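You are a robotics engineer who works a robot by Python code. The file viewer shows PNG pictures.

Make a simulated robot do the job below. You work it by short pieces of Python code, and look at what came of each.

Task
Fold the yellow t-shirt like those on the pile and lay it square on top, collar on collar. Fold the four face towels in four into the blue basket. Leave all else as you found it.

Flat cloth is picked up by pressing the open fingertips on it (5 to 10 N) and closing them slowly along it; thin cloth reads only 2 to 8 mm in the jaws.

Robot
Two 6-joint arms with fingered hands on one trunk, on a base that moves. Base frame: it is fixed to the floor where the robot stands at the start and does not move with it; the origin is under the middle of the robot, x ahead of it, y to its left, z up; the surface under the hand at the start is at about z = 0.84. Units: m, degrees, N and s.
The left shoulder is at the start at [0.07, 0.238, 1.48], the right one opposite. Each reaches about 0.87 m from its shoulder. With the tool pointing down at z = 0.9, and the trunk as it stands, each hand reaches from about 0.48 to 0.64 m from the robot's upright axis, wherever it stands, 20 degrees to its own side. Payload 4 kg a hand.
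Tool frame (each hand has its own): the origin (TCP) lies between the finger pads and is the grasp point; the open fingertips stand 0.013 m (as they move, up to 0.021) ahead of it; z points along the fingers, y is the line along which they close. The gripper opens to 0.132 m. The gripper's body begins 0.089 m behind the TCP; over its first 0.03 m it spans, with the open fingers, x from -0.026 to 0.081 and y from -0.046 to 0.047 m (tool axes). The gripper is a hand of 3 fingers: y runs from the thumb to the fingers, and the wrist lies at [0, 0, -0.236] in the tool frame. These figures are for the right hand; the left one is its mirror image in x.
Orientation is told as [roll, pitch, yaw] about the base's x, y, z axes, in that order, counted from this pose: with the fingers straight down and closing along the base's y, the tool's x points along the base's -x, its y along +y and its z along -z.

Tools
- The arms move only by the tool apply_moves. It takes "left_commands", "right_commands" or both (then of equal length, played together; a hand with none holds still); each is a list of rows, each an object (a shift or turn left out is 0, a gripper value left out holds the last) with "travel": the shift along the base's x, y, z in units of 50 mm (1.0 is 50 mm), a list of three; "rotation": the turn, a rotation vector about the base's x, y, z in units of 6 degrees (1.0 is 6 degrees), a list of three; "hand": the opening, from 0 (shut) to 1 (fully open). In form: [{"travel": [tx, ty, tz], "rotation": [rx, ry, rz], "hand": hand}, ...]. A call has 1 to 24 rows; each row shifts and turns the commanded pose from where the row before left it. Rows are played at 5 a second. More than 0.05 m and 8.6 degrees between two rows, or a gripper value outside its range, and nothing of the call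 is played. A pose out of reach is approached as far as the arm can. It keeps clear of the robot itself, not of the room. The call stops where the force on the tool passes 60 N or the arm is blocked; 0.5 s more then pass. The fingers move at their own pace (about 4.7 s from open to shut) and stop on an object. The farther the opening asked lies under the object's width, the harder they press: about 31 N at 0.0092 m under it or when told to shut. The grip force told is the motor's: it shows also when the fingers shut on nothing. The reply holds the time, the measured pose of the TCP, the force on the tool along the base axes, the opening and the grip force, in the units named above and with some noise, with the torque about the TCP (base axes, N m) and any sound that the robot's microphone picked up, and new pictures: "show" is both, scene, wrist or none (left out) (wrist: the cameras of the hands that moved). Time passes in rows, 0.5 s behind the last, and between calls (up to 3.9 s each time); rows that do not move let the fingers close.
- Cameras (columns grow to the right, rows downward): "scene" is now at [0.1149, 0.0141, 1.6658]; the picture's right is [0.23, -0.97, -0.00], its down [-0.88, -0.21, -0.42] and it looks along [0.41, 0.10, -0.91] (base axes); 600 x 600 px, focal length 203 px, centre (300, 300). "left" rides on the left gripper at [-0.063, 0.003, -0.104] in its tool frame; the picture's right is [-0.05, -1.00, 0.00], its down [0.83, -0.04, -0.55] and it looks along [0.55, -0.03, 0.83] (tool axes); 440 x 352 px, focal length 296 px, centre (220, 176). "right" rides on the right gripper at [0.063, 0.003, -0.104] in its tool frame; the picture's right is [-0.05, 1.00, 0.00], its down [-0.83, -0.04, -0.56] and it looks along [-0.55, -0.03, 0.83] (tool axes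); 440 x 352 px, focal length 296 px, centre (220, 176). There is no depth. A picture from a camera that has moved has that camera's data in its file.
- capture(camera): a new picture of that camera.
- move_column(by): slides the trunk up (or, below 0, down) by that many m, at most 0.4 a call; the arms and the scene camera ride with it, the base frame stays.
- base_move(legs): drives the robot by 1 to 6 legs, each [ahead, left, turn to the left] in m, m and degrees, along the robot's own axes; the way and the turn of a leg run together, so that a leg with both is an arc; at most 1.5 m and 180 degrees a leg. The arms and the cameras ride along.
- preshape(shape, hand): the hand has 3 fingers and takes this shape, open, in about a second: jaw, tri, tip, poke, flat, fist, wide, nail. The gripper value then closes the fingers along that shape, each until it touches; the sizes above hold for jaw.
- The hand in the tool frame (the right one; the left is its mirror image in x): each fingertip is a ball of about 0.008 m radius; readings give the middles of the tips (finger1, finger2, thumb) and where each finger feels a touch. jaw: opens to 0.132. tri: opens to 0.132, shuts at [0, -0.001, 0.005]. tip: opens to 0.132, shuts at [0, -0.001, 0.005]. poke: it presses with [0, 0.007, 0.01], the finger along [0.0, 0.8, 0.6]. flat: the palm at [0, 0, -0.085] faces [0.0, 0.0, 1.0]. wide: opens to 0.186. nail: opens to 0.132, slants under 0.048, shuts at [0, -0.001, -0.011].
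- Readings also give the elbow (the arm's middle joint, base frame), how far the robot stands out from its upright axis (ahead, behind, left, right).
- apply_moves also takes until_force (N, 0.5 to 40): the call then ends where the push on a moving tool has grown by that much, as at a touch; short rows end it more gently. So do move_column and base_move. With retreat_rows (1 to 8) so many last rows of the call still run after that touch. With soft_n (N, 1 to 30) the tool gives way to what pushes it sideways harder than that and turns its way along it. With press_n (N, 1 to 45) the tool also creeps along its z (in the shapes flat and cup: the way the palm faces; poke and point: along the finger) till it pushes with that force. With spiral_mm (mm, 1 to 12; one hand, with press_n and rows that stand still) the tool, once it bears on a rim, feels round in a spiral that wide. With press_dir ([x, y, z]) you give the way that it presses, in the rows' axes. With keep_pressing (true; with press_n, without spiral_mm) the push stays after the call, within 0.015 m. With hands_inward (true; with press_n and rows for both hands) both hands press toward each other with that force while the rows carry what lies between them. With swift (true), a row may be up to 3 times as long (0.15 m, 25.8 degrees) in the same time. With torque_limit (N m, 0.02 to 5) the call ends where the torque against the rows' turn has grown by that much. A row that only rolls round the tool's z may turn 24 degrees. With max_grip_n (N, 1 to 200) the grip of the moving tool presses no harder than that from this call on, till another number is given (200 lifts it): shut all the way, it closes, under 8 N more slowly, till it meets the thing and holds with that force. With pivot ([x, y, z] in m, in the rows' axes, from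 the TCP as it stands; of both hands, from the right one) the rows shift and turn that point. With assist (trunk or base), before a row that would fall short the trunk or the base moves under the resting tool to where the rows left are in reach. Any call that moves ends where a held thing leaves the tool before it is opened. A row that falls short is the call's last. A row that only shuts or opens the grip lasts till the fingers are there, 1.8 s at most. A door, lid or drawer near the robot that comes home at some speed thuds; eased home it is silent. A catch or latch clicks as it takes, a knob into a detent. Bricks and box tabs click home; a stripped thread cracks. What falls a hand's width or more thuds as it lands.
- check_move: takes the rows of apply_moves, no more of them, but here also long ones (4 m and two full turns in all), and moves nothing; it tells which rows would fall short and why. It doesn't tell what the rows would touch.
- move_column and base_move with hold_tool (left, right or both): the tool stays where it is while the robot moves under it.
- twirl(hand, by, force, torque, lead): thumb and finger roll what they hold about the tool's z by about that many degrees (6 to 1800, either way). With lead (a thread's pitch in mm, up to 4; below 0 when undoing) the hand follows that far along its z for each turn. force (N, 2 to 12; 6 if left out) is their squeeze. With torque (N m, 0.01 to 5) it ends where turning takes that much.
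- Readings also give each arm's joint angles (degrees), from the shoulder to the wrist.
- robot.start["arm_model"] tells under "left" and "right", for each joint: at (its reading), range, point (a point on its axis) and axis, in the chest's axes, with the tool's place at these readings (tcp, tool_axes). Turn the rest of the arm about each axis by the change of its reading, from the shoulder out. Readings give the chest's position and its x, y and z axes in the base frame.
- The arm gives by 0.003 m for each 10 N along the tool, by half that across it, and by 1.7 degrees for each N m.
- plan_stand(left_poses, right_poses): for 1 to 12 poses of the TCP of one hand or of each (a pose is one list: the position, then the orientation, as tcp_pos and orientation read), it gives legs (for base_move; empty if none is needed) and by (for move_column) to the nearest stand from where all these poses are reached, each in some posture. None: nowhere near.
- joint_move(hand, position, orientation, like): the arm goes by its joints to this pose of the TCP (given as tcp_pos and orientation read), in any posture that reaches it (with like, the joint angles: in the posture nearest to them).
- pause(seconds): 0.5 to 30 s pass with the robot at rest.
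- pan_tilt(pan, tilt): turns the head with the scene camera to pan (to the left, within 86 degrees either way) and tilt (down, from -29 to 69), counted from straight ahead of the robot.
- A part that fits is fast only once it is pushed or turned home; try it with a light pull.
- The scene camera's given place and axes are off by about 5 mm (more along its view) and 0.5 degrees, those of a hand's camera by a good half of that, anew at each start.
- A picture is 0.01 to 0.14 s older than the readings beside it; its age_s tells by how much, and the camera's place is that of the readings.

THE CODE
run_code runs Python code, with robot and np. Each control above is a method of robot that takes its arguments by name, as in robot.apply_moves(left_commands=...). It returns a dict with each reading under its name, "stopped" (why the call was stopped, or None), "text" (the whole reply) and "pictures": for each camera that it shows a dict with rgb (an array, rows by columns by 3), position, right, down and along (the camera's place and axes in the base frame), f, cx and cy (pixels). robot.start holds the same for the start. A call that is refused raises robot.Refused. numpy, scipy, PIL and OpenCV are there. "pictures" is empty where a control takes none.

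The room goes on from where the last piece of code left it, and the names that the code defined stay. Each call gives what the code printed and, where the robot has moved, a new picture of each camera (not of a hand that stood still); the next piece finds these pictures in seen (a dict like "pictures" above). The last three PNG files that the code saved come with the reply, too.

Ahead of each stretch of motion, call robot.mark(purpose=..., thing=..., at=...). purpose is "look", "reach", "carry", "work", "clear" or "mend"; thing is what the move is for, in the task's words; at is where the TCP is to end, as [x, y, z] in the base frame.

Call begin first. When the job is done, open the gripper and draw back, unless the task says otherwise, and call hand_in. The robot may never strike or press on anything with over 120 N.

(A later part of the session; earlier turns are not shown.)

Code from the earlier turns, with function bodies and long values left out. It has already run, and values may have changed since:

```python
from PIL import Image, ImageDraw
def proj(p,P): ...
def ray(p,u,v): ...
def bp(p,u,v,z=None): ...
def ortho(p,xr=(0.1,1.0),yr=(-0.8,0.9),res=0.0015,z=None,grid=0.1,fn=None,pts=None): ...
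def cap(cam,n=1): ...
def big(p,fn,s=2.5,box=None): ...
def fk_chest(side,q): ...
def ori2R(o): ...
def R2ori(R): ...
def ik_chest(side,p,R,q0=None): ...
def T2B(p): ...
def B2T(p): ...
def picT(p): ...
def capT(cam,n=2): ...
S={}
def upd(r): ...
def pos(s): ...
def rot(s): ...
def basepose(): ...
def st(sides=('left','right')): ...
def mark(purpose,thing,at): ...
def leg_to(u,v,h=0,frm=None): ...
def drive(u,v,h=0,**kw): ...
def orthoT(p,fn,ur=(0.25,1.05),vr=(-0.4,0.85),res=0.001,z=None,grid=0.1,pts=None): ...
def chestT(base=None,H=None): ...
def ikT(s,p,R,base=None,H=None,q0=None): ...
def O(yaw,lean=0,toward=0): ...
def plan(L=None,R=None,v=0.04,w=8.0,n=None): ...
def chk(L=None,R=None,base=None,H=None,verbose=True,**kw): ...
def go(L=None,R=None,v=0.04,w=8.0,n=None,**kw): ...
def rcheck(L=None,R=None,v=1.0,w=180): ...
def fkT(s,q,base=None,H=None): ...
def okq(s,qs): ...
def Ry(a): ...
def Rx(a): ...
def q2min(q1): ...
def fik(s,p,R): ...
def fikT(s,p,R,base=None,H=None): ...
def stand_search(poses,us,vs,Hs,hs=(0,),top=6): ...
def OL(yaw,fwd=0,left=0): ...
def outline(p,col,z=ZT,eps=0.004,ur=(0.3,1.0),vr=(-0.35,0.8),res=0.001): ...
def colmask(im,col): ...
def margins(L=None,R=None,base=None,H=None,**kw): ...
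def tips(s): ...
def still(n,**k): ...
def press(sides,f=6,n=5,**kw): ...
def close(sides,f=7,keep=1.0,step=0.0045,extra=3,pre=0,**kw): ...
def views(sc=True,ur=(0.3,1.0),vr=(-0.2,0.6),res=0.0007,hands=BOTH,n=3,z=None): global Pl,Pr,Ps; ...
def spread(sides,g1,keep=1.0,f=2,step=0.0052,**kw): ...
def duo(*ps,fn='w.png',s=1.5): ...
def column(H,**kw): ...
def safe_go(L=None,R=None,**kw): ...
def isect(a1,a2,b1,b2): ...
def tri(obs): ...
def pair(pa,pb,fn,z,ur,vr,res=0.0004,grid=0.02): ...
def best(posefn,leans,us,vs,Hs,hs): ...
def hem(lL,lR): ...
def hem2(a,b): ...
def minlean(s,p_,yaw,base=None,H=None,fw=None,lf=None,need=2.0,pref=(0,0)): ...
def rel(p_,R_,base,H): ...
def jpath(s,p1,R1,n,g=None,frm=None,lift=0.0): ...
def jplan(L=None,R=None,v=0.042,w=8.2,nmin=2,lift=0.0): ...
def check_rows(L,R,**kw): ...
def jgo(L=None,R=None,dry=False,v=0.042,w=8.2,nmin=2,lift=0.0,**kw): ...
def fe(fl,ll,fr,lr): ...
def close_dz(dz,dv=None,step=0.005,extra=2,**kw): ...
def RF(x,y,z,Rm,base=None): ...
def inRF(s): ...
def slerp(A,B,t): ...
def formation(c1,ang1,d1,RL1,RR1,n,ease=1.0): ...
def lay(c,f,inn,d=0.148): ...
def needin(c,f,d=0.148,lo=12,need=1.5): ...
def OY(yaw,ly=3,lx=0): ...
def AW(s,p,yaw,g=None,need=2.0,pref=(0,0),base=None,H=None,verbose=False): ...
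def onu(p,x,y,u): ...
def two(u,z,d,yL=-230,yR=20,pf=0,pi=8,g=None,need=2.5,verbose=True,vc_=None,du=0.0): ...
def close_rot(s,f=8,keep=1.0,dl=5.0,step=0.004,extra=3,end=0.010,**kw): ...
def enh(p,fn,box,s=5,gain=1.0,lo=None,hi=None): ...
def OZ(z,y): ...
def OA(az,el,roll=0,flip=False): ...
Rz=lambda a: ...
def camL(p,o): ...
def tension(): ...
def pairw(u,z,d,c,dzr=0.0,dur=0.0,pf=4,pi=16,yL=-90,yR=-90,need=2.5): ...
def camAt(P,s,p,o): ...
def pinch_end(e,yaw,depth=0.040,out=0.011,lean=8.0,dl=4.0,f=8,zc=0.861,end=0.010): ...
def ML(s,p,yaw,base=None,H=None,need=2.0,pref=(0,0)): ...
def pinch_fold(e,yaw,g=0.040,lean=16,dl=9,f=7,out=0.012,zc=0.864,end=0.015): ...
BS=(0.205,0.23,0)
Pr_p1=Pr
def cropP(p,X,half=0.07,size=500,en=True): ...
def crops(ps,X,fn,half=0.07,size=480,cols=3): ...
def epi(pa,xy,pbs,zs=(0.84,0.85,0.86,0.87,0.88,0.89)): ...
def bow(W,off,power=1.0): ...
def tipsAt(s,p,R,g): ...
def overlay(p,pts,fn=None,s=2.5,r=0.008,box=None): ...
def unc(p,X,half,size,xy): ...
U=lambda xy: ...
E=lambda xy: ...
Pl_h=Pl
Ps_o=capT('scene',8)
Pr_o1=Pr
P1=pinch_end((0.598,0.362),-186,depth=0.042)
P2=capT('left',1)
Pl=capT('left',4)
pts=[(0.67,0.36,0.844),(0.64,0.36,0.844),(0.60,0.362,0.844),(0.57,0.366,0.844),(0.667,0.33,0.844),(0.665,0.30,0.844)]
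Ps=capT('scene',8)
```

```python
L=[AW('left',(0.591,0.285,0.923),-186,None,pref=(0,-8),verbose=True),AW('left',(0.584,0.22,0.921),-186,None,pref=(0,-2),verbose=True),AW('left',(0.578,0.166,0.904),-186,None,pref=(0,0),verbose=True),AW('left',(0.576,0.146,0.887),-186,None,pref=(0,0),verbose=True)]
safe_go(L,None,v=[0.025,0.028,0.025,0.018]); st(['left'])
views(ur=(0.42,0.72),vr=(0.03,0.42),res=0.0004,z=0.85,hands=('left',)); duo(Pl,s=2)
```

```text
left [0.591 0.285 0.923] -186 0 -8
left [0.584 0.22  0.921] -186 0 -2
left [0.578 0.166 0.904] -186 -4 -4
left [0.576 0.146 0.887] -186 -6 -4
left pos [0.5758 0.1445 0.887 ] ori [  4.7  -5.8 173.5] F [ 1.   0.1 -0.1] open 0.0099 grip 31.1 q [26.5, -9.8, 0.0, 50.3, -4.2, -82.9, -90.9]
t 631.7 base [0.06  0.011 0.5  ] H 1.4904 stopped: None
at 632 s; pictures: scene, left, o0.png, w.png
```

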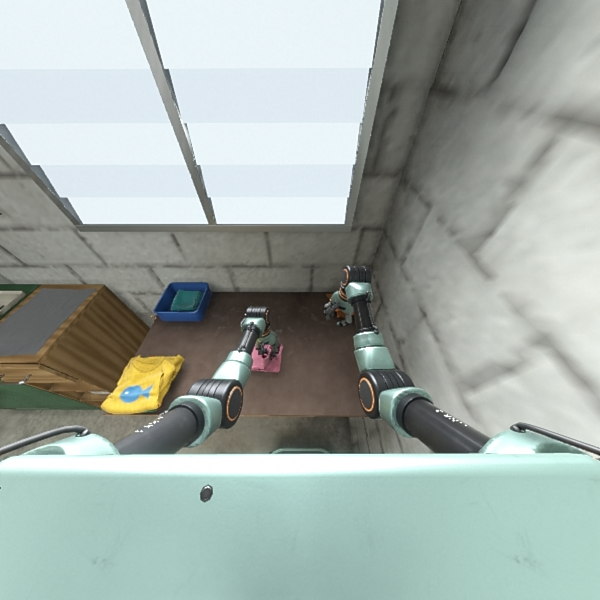

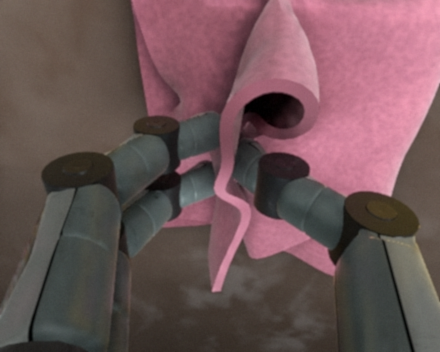

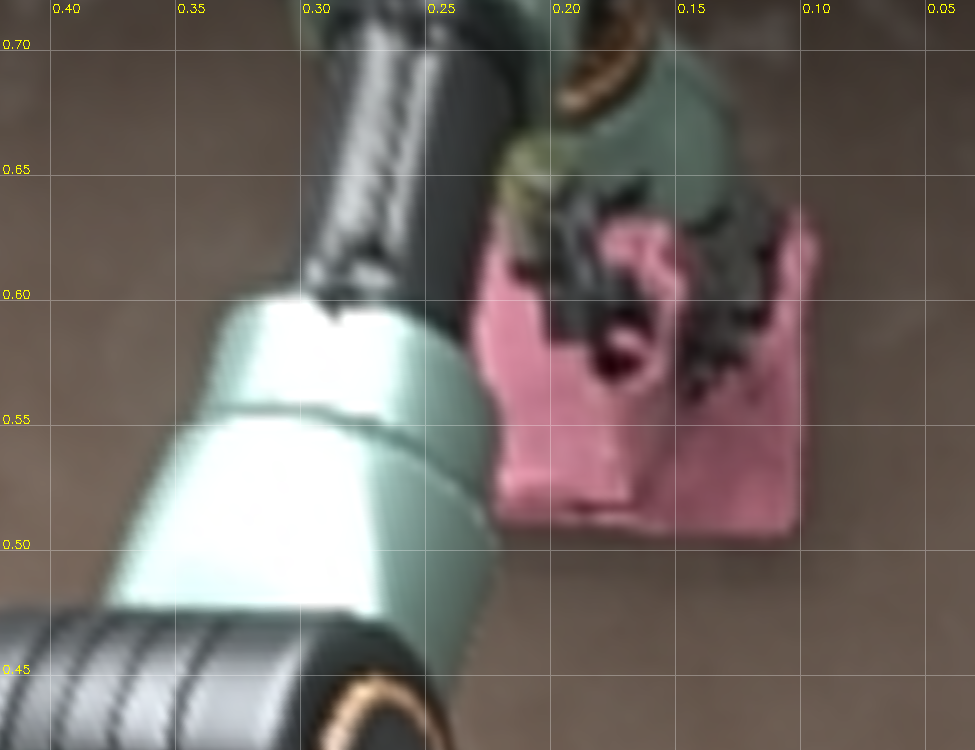

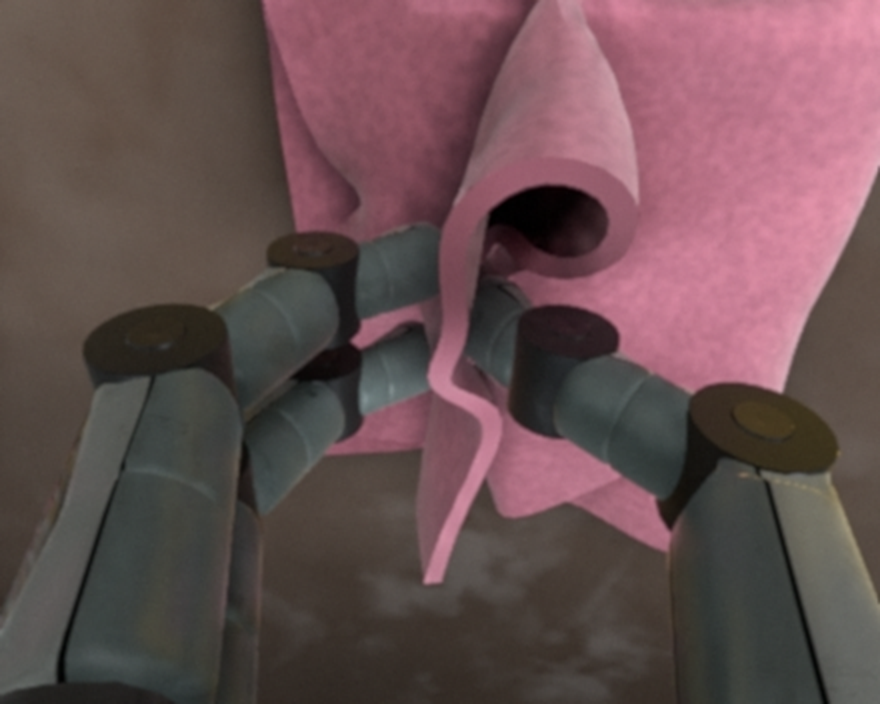

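```python
Pl=capT('left',5); enh(Pl,'o1.png',(170,50,370,310),s=4.5)
Ps=capT('scene',10); Image.fromarray(cropP(Ps,(0.58,0.17,0.87),0.09,800)).save('o0.png')
print([ (z,bp(Pl,253,258,z).round(3).tolist()) for z in (0.85,0.86,0.87,0.88,0.89)])
print([ (z,bp(Pl,216,291,z).round(3).tolist()) for z in (0.87,0.88,0.89,0.90)])
```

```text
[(0.85, [0.663, 0.159, 0.85]), (0.86, [0.653, 0.158, 0.86]), (0.87, [0.644, 0.158, 0.87]), (0.88, [0.635, 0.158, 0.88]), (0.89, [0.625, 0.158, 0.89])]
[(0.87, [0.671, 0.136, 0.87]), (0.88, [0.66, 0.137, 0.88]), (0.89, [0.648, 0.139, 0.89]), (0.9, [0.637, 0.14, 0.9])]
at 632 s; pictures: o1.png, o0.png
```

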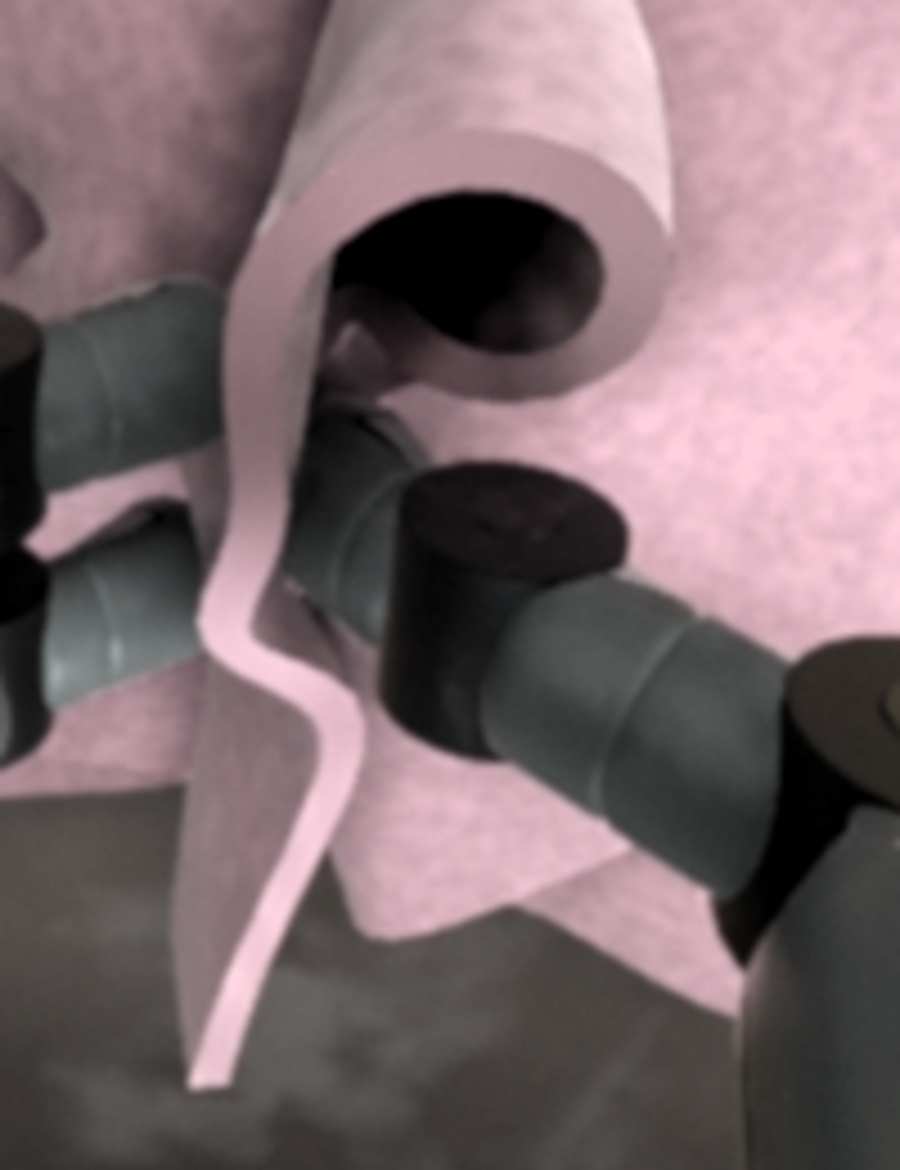

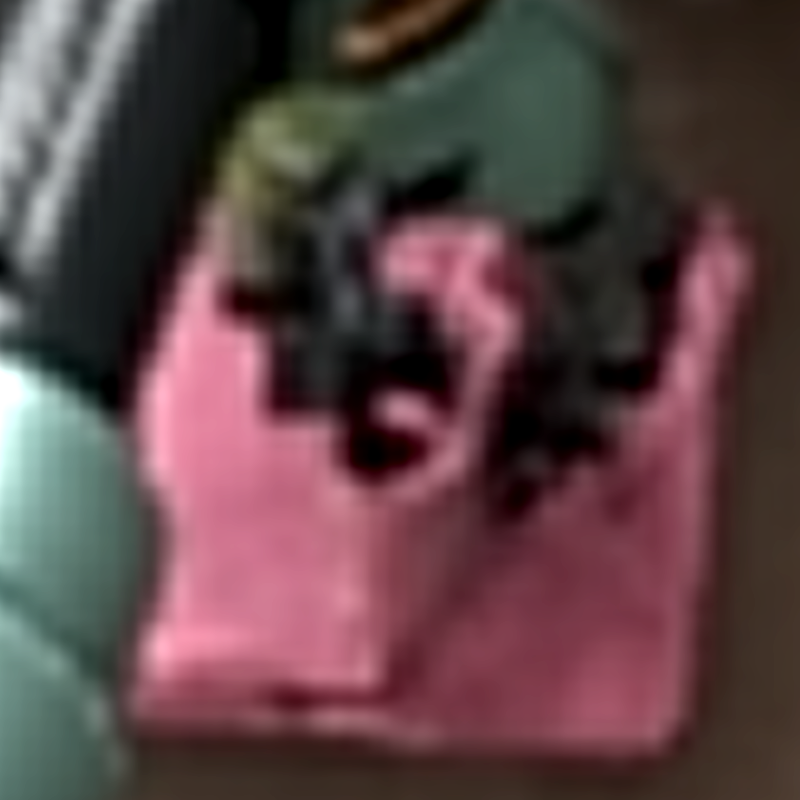

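```python
print([bp(Pl,*xy,0.858).round(3).tolist() for xy in [(439,84),(412,148),(394,190)]])
safe_go([AW('left',(0.575,0.139,0.880),-186,None,pref=(-6,-6),verbose=True)],None,v=0.006)
mark('clear','pink face towel',(0.575,0.115,0.90))
g0=S['left_opening']; g1=0.032
safe_go([(pos('left')-rot('left')[:,1]*(g1-g0)/2,None,g1)],None,n=4); st(['left'])
Pl=capT('left',2); duo(Pl,s=2.4)
```

```text
[[0.554, 0.239, 0.858], [0.584, 0.234, 0.858], [0.607, 0.231, 0.858]]
left [0.575 0.139 0.88 ] -186 -6 -6
left pos [0.5769 0.1512 0.8786] ori [  6.7  -5.3 173.8] F [ 0.8 -0.3  0.5] open 0.0306 grip 0.0 q [26.9, -8.0, 0.0, 48.4, -0.7, -80.9, -92.1]
t 634.8 base [0.06  0.011 0.5  ] H 1.4904 stopped: None
at 635 s; pictures: scene, left, w.png
```

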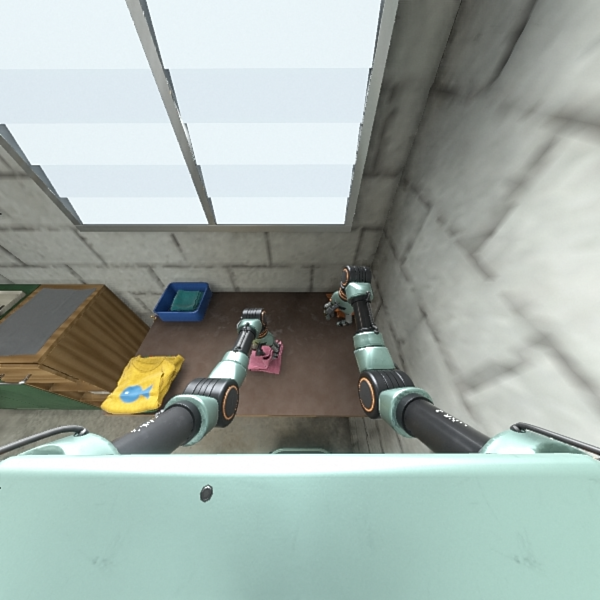

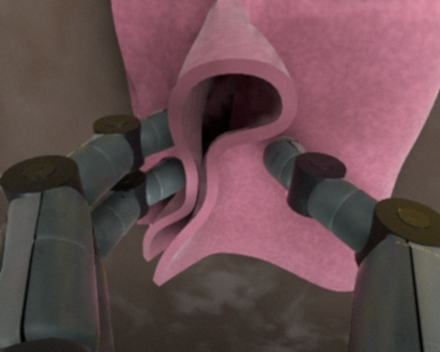

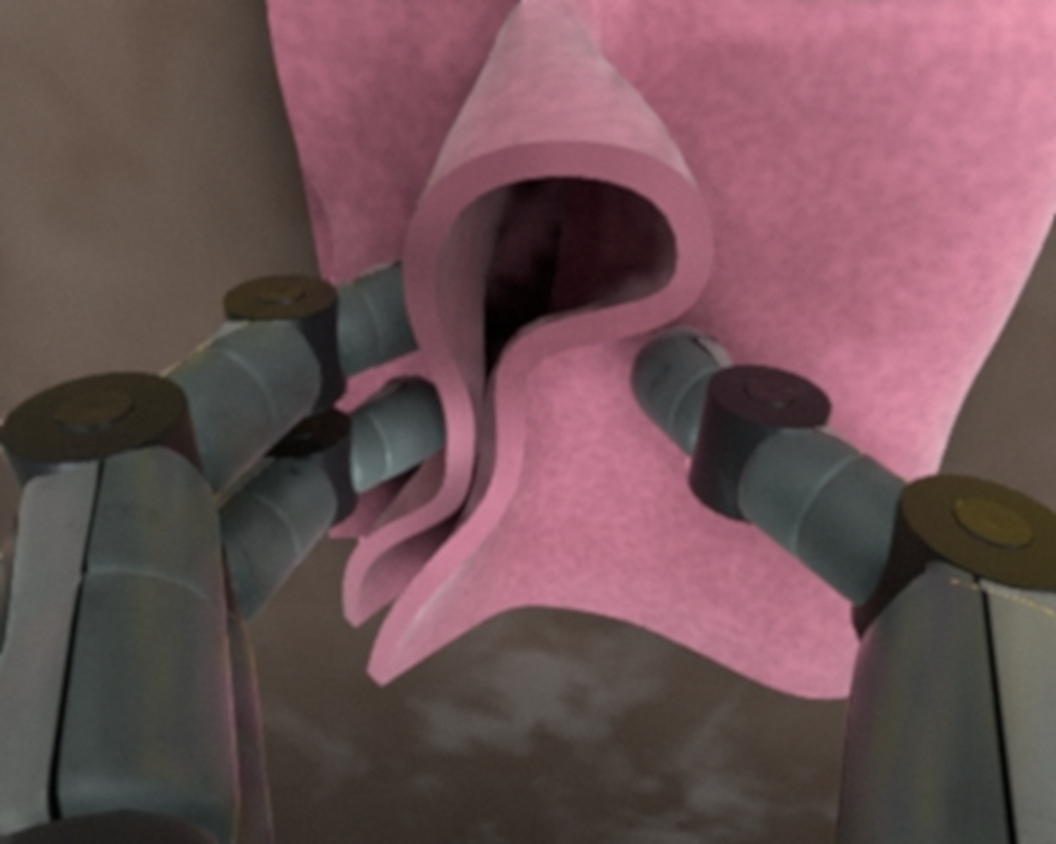

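```python
L=[AW('left',(0.574,0.122,0.880),-186,None,pref=(-8,-8),need=1.5,verbose=True),AW('left',(0.573,0.112,0.886),-186,None,pref=(-8,-8),need=1.5,verbose=True),AW('left',(0.575,0.122,0.915),-186,0.036,pref=(-8,-8),need=1.5,verbose=True)]
safe_go(L,None,v=[0.012,0.012,0.018])
mark('reach','pink face towel',(0.583,0.22,0.864))
L=[AW('left',(0.58,0.175,0.93),-186,0.04,pref=(-2,-10),verbose=True),((0.584,0.226,0.925),OY(-186,16),0.04)]
safe_go(L,None,v=0.035); st(['left'])
views(ur=(0.45,0.72),vr=(0.03,0.36),res=0.0004,z=0.855,hands=('left',))
orthoT(Pl,'o1.png',ur=(0.48,0.70),vr=(0.06,0.32),res=0.0004,z=0.858,grid=0.02)
```

```text
left [0.574 0.122 0.88 ] -186 -8 -8
left [0.573 0.112 0.886] -186 -8 -8
left [0.575 0.122 0.915] -186 -10 -8
left [0.58  0.175 0.93 ] -186 -2 -10
left pos [0.5837 0.2254 0.9244] ori [ 15.9  -0.4 173.7] F [ 0.6 -0.2  0.3] open 0.0389 grip 0.1 q [21.7, 4.2, 0.0, 64.4, 19.6, -88.8, -99.0]
t 639.0 base [0.06  0.011 0.5  ] H 1.4904 stopped: None
at 639 s; pictures: scene, left, o0.png, w.png, o1.png
```

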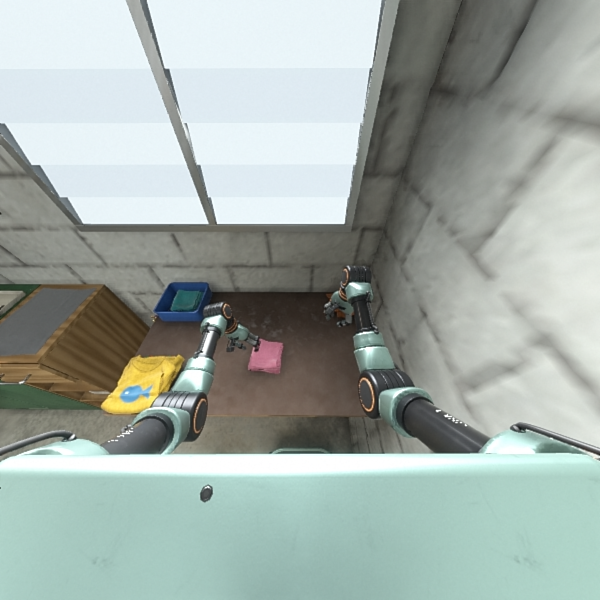

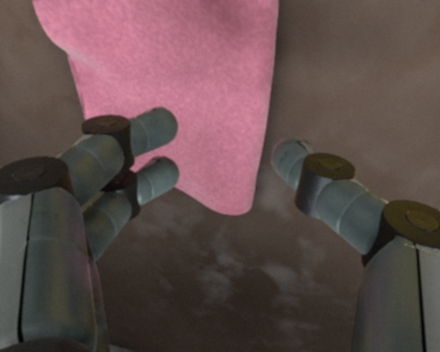

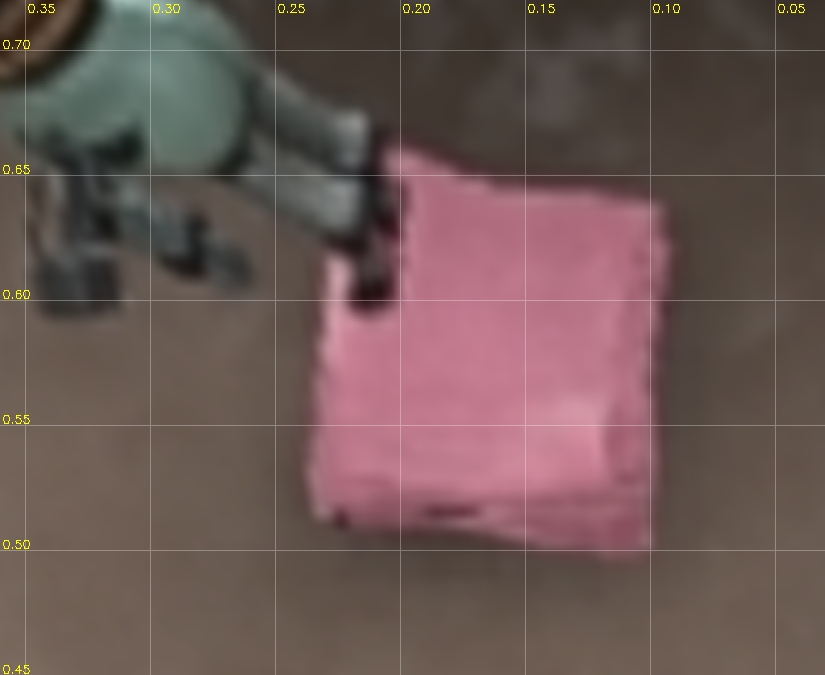

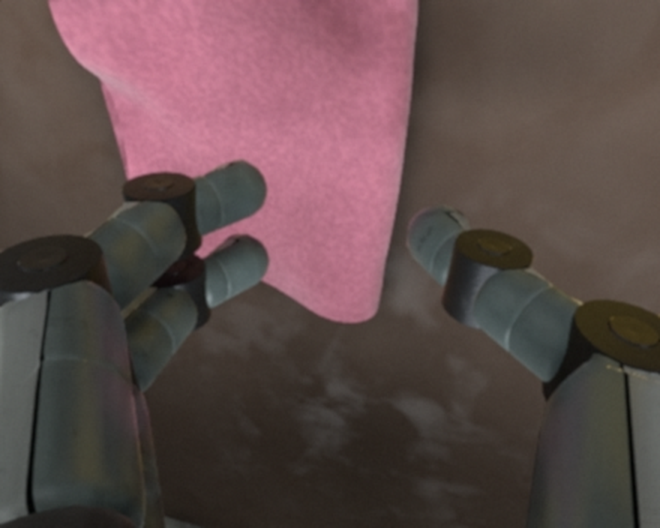

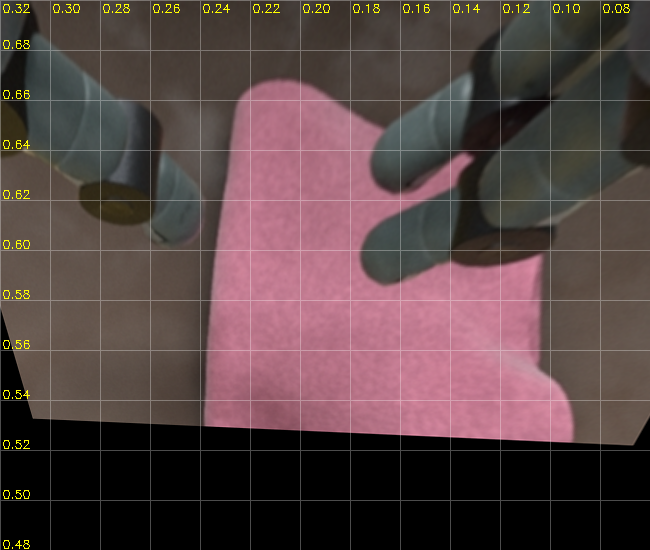

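```python
P1=pinch_fold((0.586,0.234),-186); st(['left'])
P2=capT('left',1)
if S['left_opening']>0.009:
    mark('carry','pink face towel',(0.868,0.66,0.915))
    HB=1.40
    pB,RB=rel((0.865,0.465,1.0),OL(-180,4,-14),BS,HB); print(pB,R2ori(RB))
    L=[(pos('left')+[0.004,-0.001,0.04],OY(-186,20),None),((0.615,0.205,0.975),OY(-183,14),None),(pB,RB,None)]
    print(margins(L,None))
    safe_go(L,None,v=[0.018,0.03,0.04]); st(['left'])
Ps=capT('scene',3); Pl=capT('left',2); duo(P1,P2,Pl,s=1.1)
Image.fromarray(cropP(Ps,pos('left')+[0,0,-0.05],0.13,700)).save('o0.png')
for H_ in (1.38,1.40,1.42):
    print(H_,[round(float(fikT('left',p,R_,BS,H_)[1]),1) for p,R_ in [((0.865,0.465,1.0),OL(-180,4,-14)),((0.865,0.51,0.99),OL(-180,4,-14)),((0.867,0.575,0.975),OL(-180,4,-12)),((0.867,0.63,0.953),OL(-180,5,-4)),((0.868,0.662,0.92),OL(-180,8,4)),((0.868,0.66,0.912),OL(-180,8,0))]])
```

```text
pressed [[0.5696, 0.1938, 0.8651], [0.5932, 0.1905, 0.8652], [0.5869, 0.2482, 0.8492]] [-0.8  2.1  6.7]
closed [[0.571, 0.198, 0.8611], [0.5945, 0.1948, 0.8611], [0.5851, 0.2168, 0.8547]] 0.0147 30.8
left pos [0.5844 0.2089 0.8595] ori [ 24.9   0.4 174.2] F [-0.2  3.4  5.5] open 0.0147 grip 30.8 q [29.5, 5.2, 0.0, 37.1, 30.6, -72.9, -109.7]
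t 644.5 base [0.06  0.011 0.5  ] H 1.4904 stopped: None
[0.71794096 0.25133924 1.09107876] [  14.06518248    4.03443365 -179.25168695]
{'left': (11.0, 0, 10)}
left pos [0.717  0.2486 1.0899] ori [  14.5    3.5 -179.3] F [ 0.5 -0.1 -0.2] open 0.014 grip 30.4 q [46.6, 5.7, 0.0, 53.7, 18.7, -97.2, -91.2]
t 647.2 base [0.06  0.011 0.5  ] H 1.4903 stopped: None
1.38 [14.1, 12.7, 9.1, 7.2, 6.8, 4.1]
1.4 [13.2, 11.6, 7.6, 4.9, 3.8, -11.6]
1.42 [12.1, 10.4, 5.4, -10.5, -12.1, -15.7]
at 649 s; pictures: scene, left, w.png, o0.png
```

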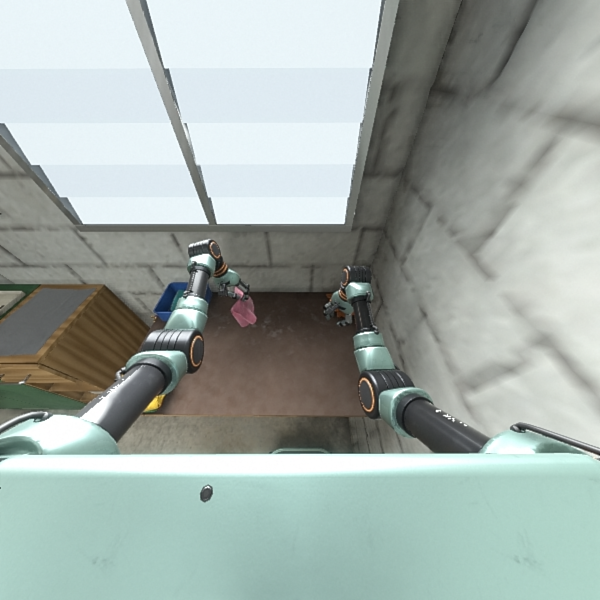

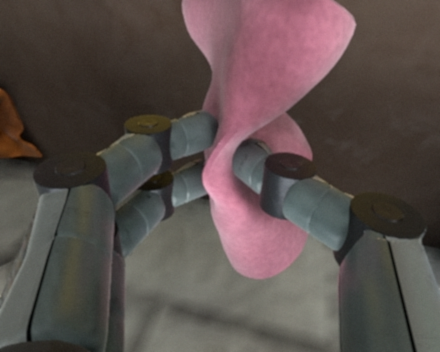

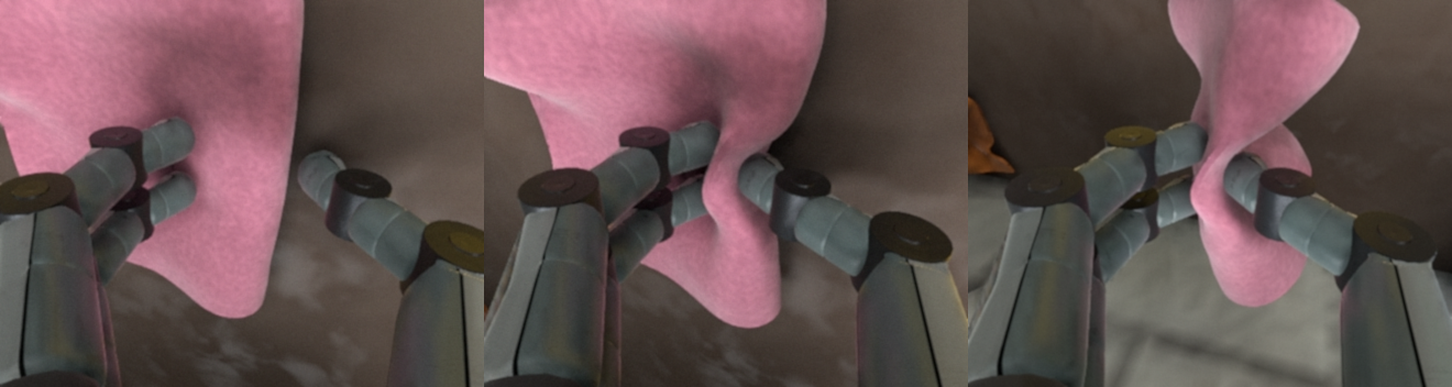

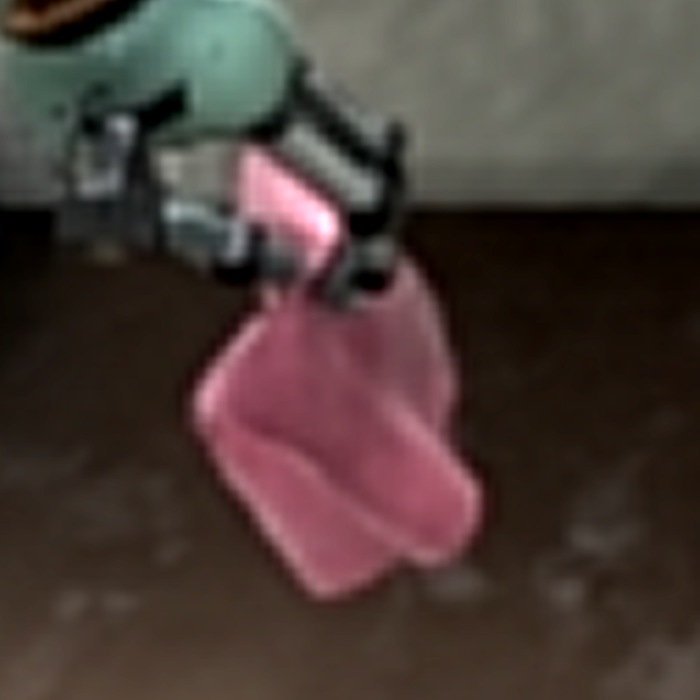

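```python
drive(*BS); column(1.39); st()
L=[((0.865,0.51,0.986),OL(-180,4,-14),None),((0.867,0.575,0.972),OL(-180,4,-12),None),((0.867,0.630,0.953),OL(-180,6,-2),None),((0.868,0.662,0.926),OL(-180,8,8),None)]
print(margins(L,None))
Ps=capT('scene',3); Pl=capT('left',2); duo(Pl); Image.fromarray(cropP(Ps,(0.865,0.54,0.92),0.18,800)).save('o0.png')
```

```text
left pos [0.8635 0.461  0.9901] ori [  14.5    3.6 -179.7] F [ 1.1 -0.2  0.4] open 0.0138 grip 30.7 q [46.5, 5.7, 0.0, 53.9, 18.7, -97.4, -91.1]
right pos [0.7851 0.0939 0.9456] ori [  7.2   4.  -45.3] F [-0.2  0.   0.7] open 0.0311 grip 0.1 q [29.8, -9.2, 0.0, 74.8, -0.2, -101.7, -40.3]
t 653.7 base [ 0.208  0.23  -0.2  ] H 1.3896 stopped: None
{'left': (7.7, 7, 8)}
at 655 s; pictures: scene, right, left, w.png, o0.png
```

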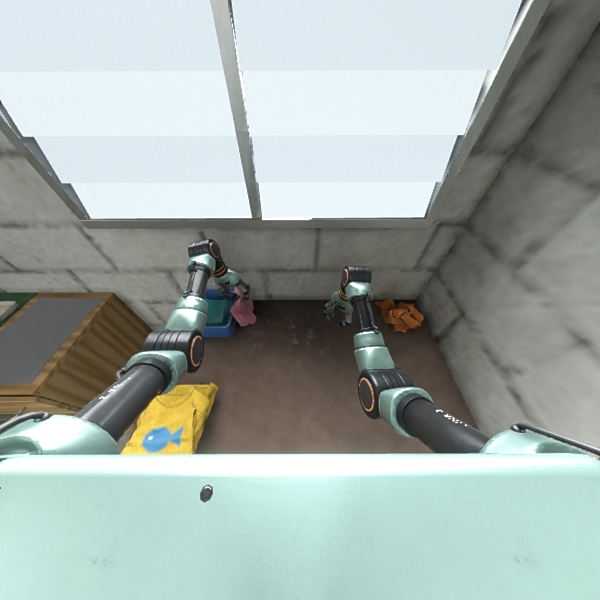

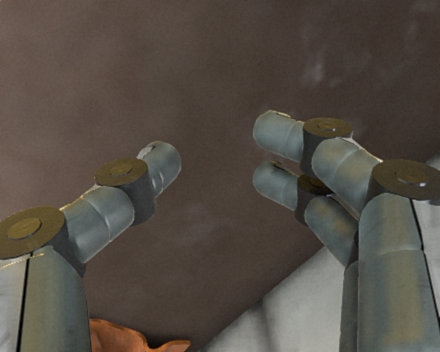

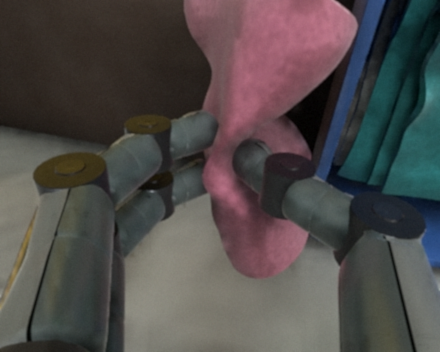

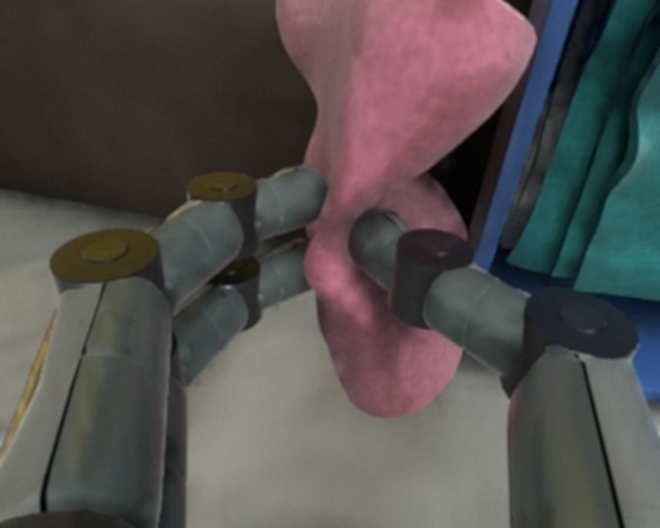

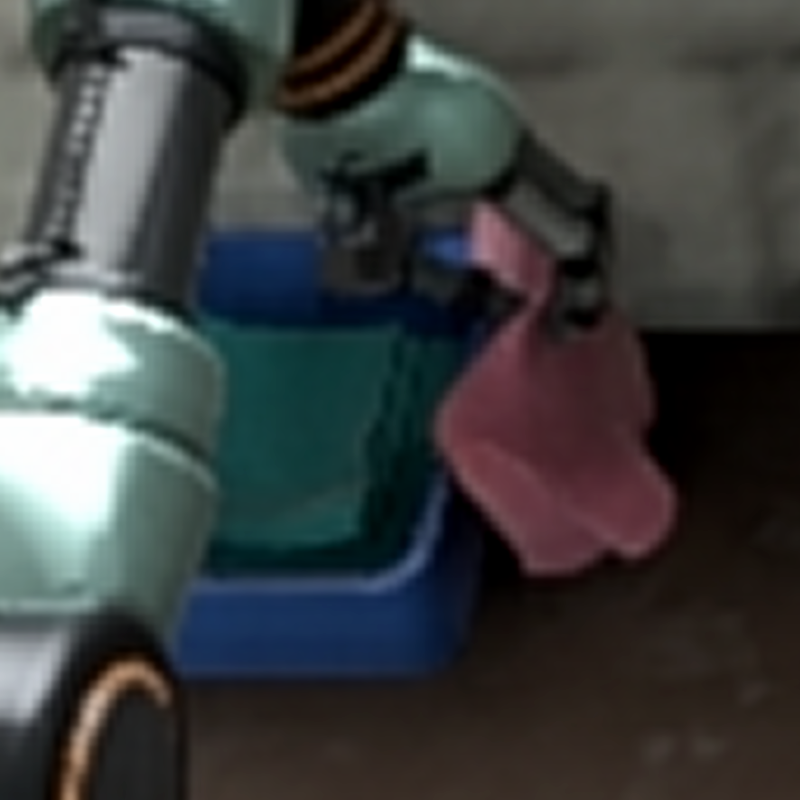

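```python
Pr_o2=capT('right',4); Ps_o2=capT('scene',6)
safe_go(L,None,v=[0.03,0.028,0.022,0.016]); st(['left'])
views(ur=(0.7,1.02),vr=(0.42,0.8),res=0.0005,z=0.905,hands=('left',))
```

```text
left pos [0.8683 0.6625 0.9262] ori [ -8.    7.9 179.6] F [ 0.5 -0.4  0.4] open 0.0129 grip 30.9 q [47.9, 16.0, 0.0, 38.1, 4.5, -77.5, -101.4]
t 658.0 base [ 0.208  0.23  -0.2  ] H 1.3897 stopped: None
at 658 s; pictures: scene, left, o0.png, w.png
```

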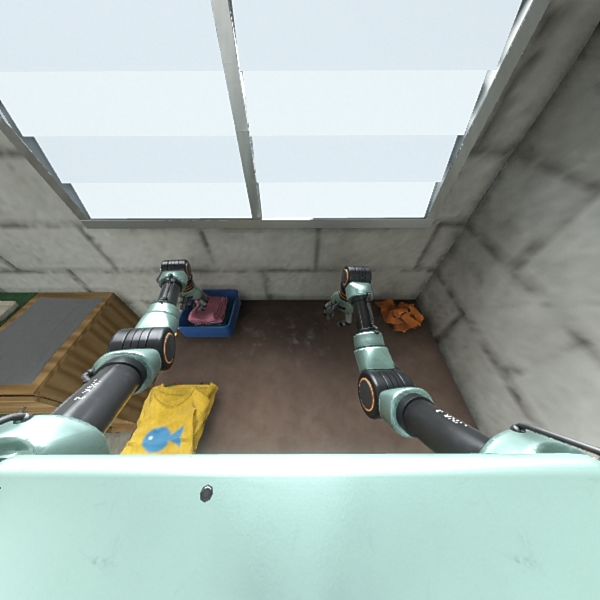

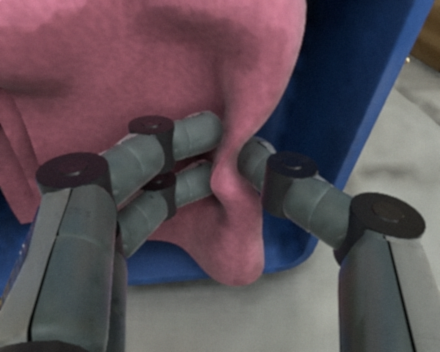

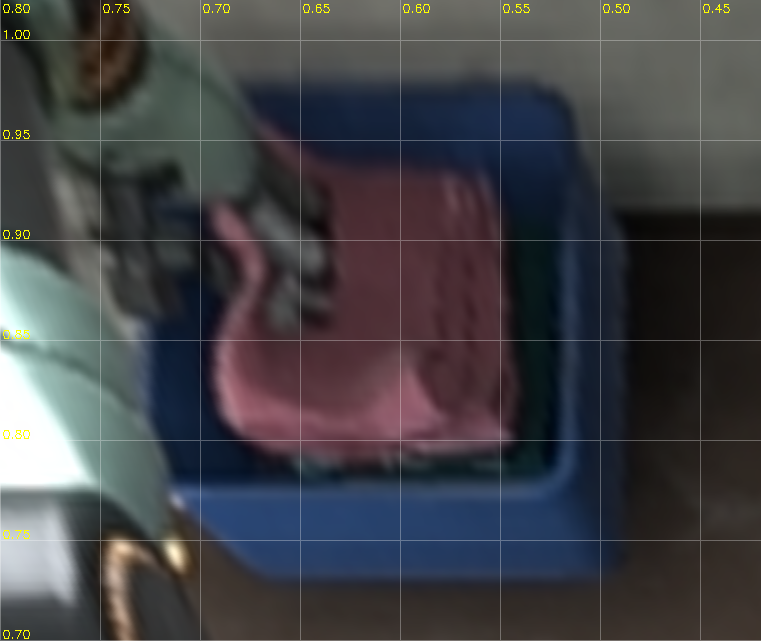

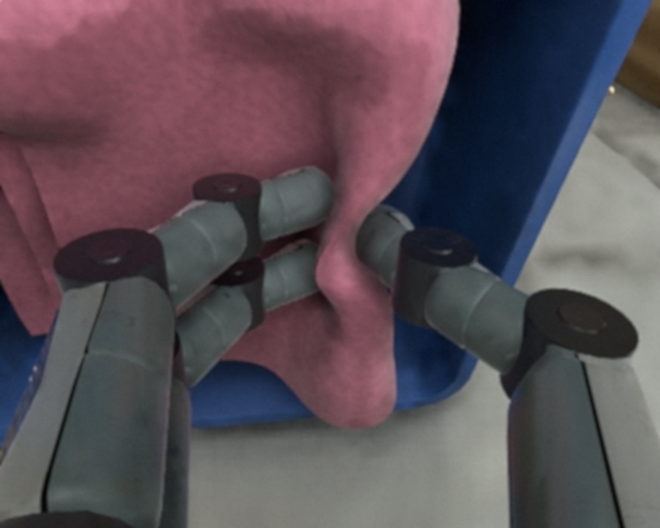

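```python
safe_go([((0.868,0.653,0.917),OL(-180,8,8),None)],None,v=0.007)
mark('clear','pink face towel',(0.85,0.63,1.0))
safe_go([((0.868,0.659,0.920),OL(-180,8,8),0.029)],None,n=4); st(['left'])
P1=capT('left',1)
safe_go([((0.866,0.659,0.95),OL(-180,7,6),0.029),((0.845,0.63,1.005),OL(-180,4,-4),0.029)],None,v=[0.018,0.035]); st(['left'])
views(ur=(0.7,1.02),vr=(0.42,0.8),res=0.0005,z=0.91,hands=('left',)); duo(P1,Pl)
```

```text
left pos [0.8674 0.6589 0.9194] ori [ -7.9   7.9 179.1] F [ 0.4 -0.4  0.9] open 0.029 grip 3.3 q [47.8, 15.6, 0.0, 37.2, 4.4, -76.5, -101.7]
t 660.6 base [ 0.208  0.23  -0.2  ] H 1.3897 stopped: None
left pos [0.8439 0.6304 1.0056] ori [   3.7    3.9 -179.7] F [0.5 0.1 0.3] open 0.0281 grip 0.2 q [46.4, 19.7, 0.0, 54.7, 18.2, -99.1, -100.3]
t 662.1 base [ 0.208  0.23  -0.2  ] H 1.3897 stopped: None
at 662 s; pictures: scene, left, o0.png, w.png
```

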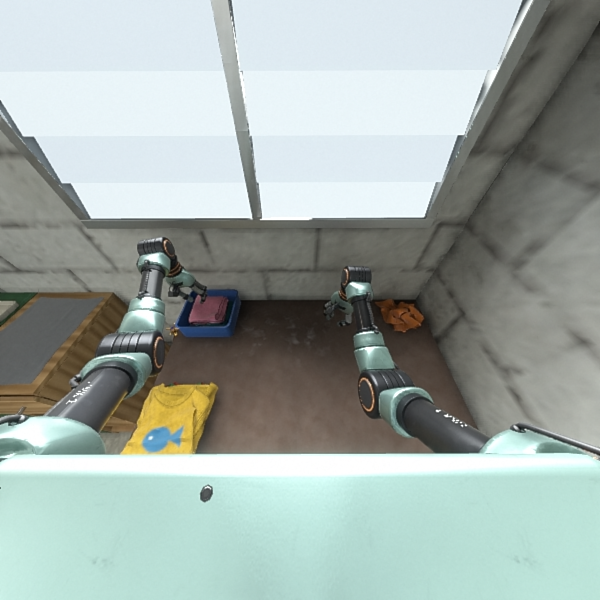

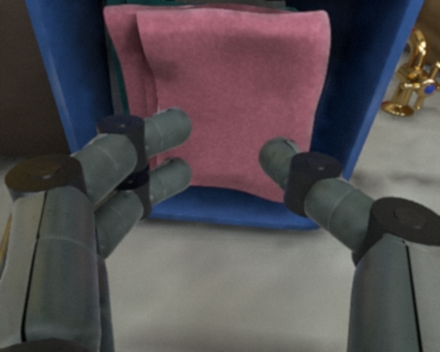

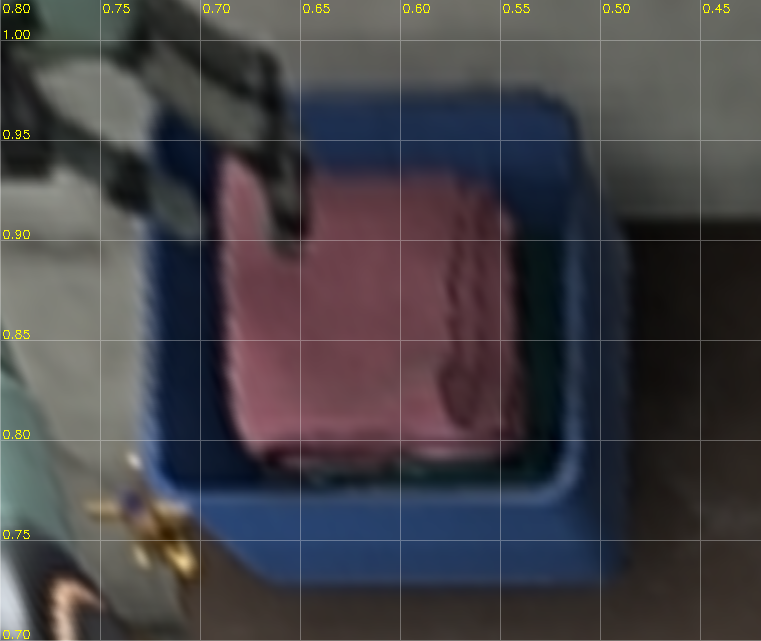

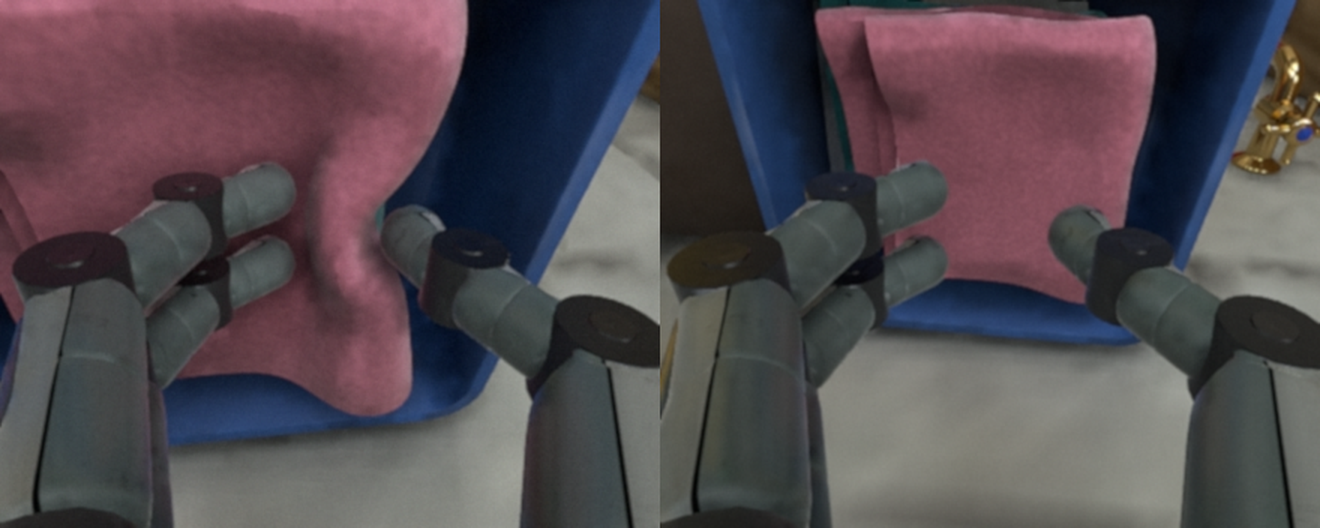

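```python
Ps_o3=capT('scene',12)
for n in ['Pr_p1','Pr_o1','Pr_o2','Pl_h','Ps_o3']:
    p=globals()[n]; print(n,p['position'].round(3),proj(p,np.array([0.93,-0.14,0.85]))[0].round())
crops([Ps_o3,Pr_o2,Pr_p1,Pl_h,Pr_o1,Ps_o],(0.915,-0.16,0.86),'o0.png',half=0.08,size=480)
orthoT(Ps_o3,'o1.png',ur=(0.74,1.04),vr=(-0.37,-0.07),res=0.0003,z=0.85,grid=0.05)
```

```text
Pr_p1 [ 0.432 -0.15   1.098] [299. 291.]
Pr_o1 [ 0.595 -0.087  1.152] [348. 226.]
Pr_o2 [0.739 0.126 1.053] [170. 344.]
Pl_h [0.595 0.321 1.14 ] [53. 38.]
Ps_o3 [0.342 0.232 1.595] [379. 305.]
at 662 s; pictures: o0.png, o1.png
```

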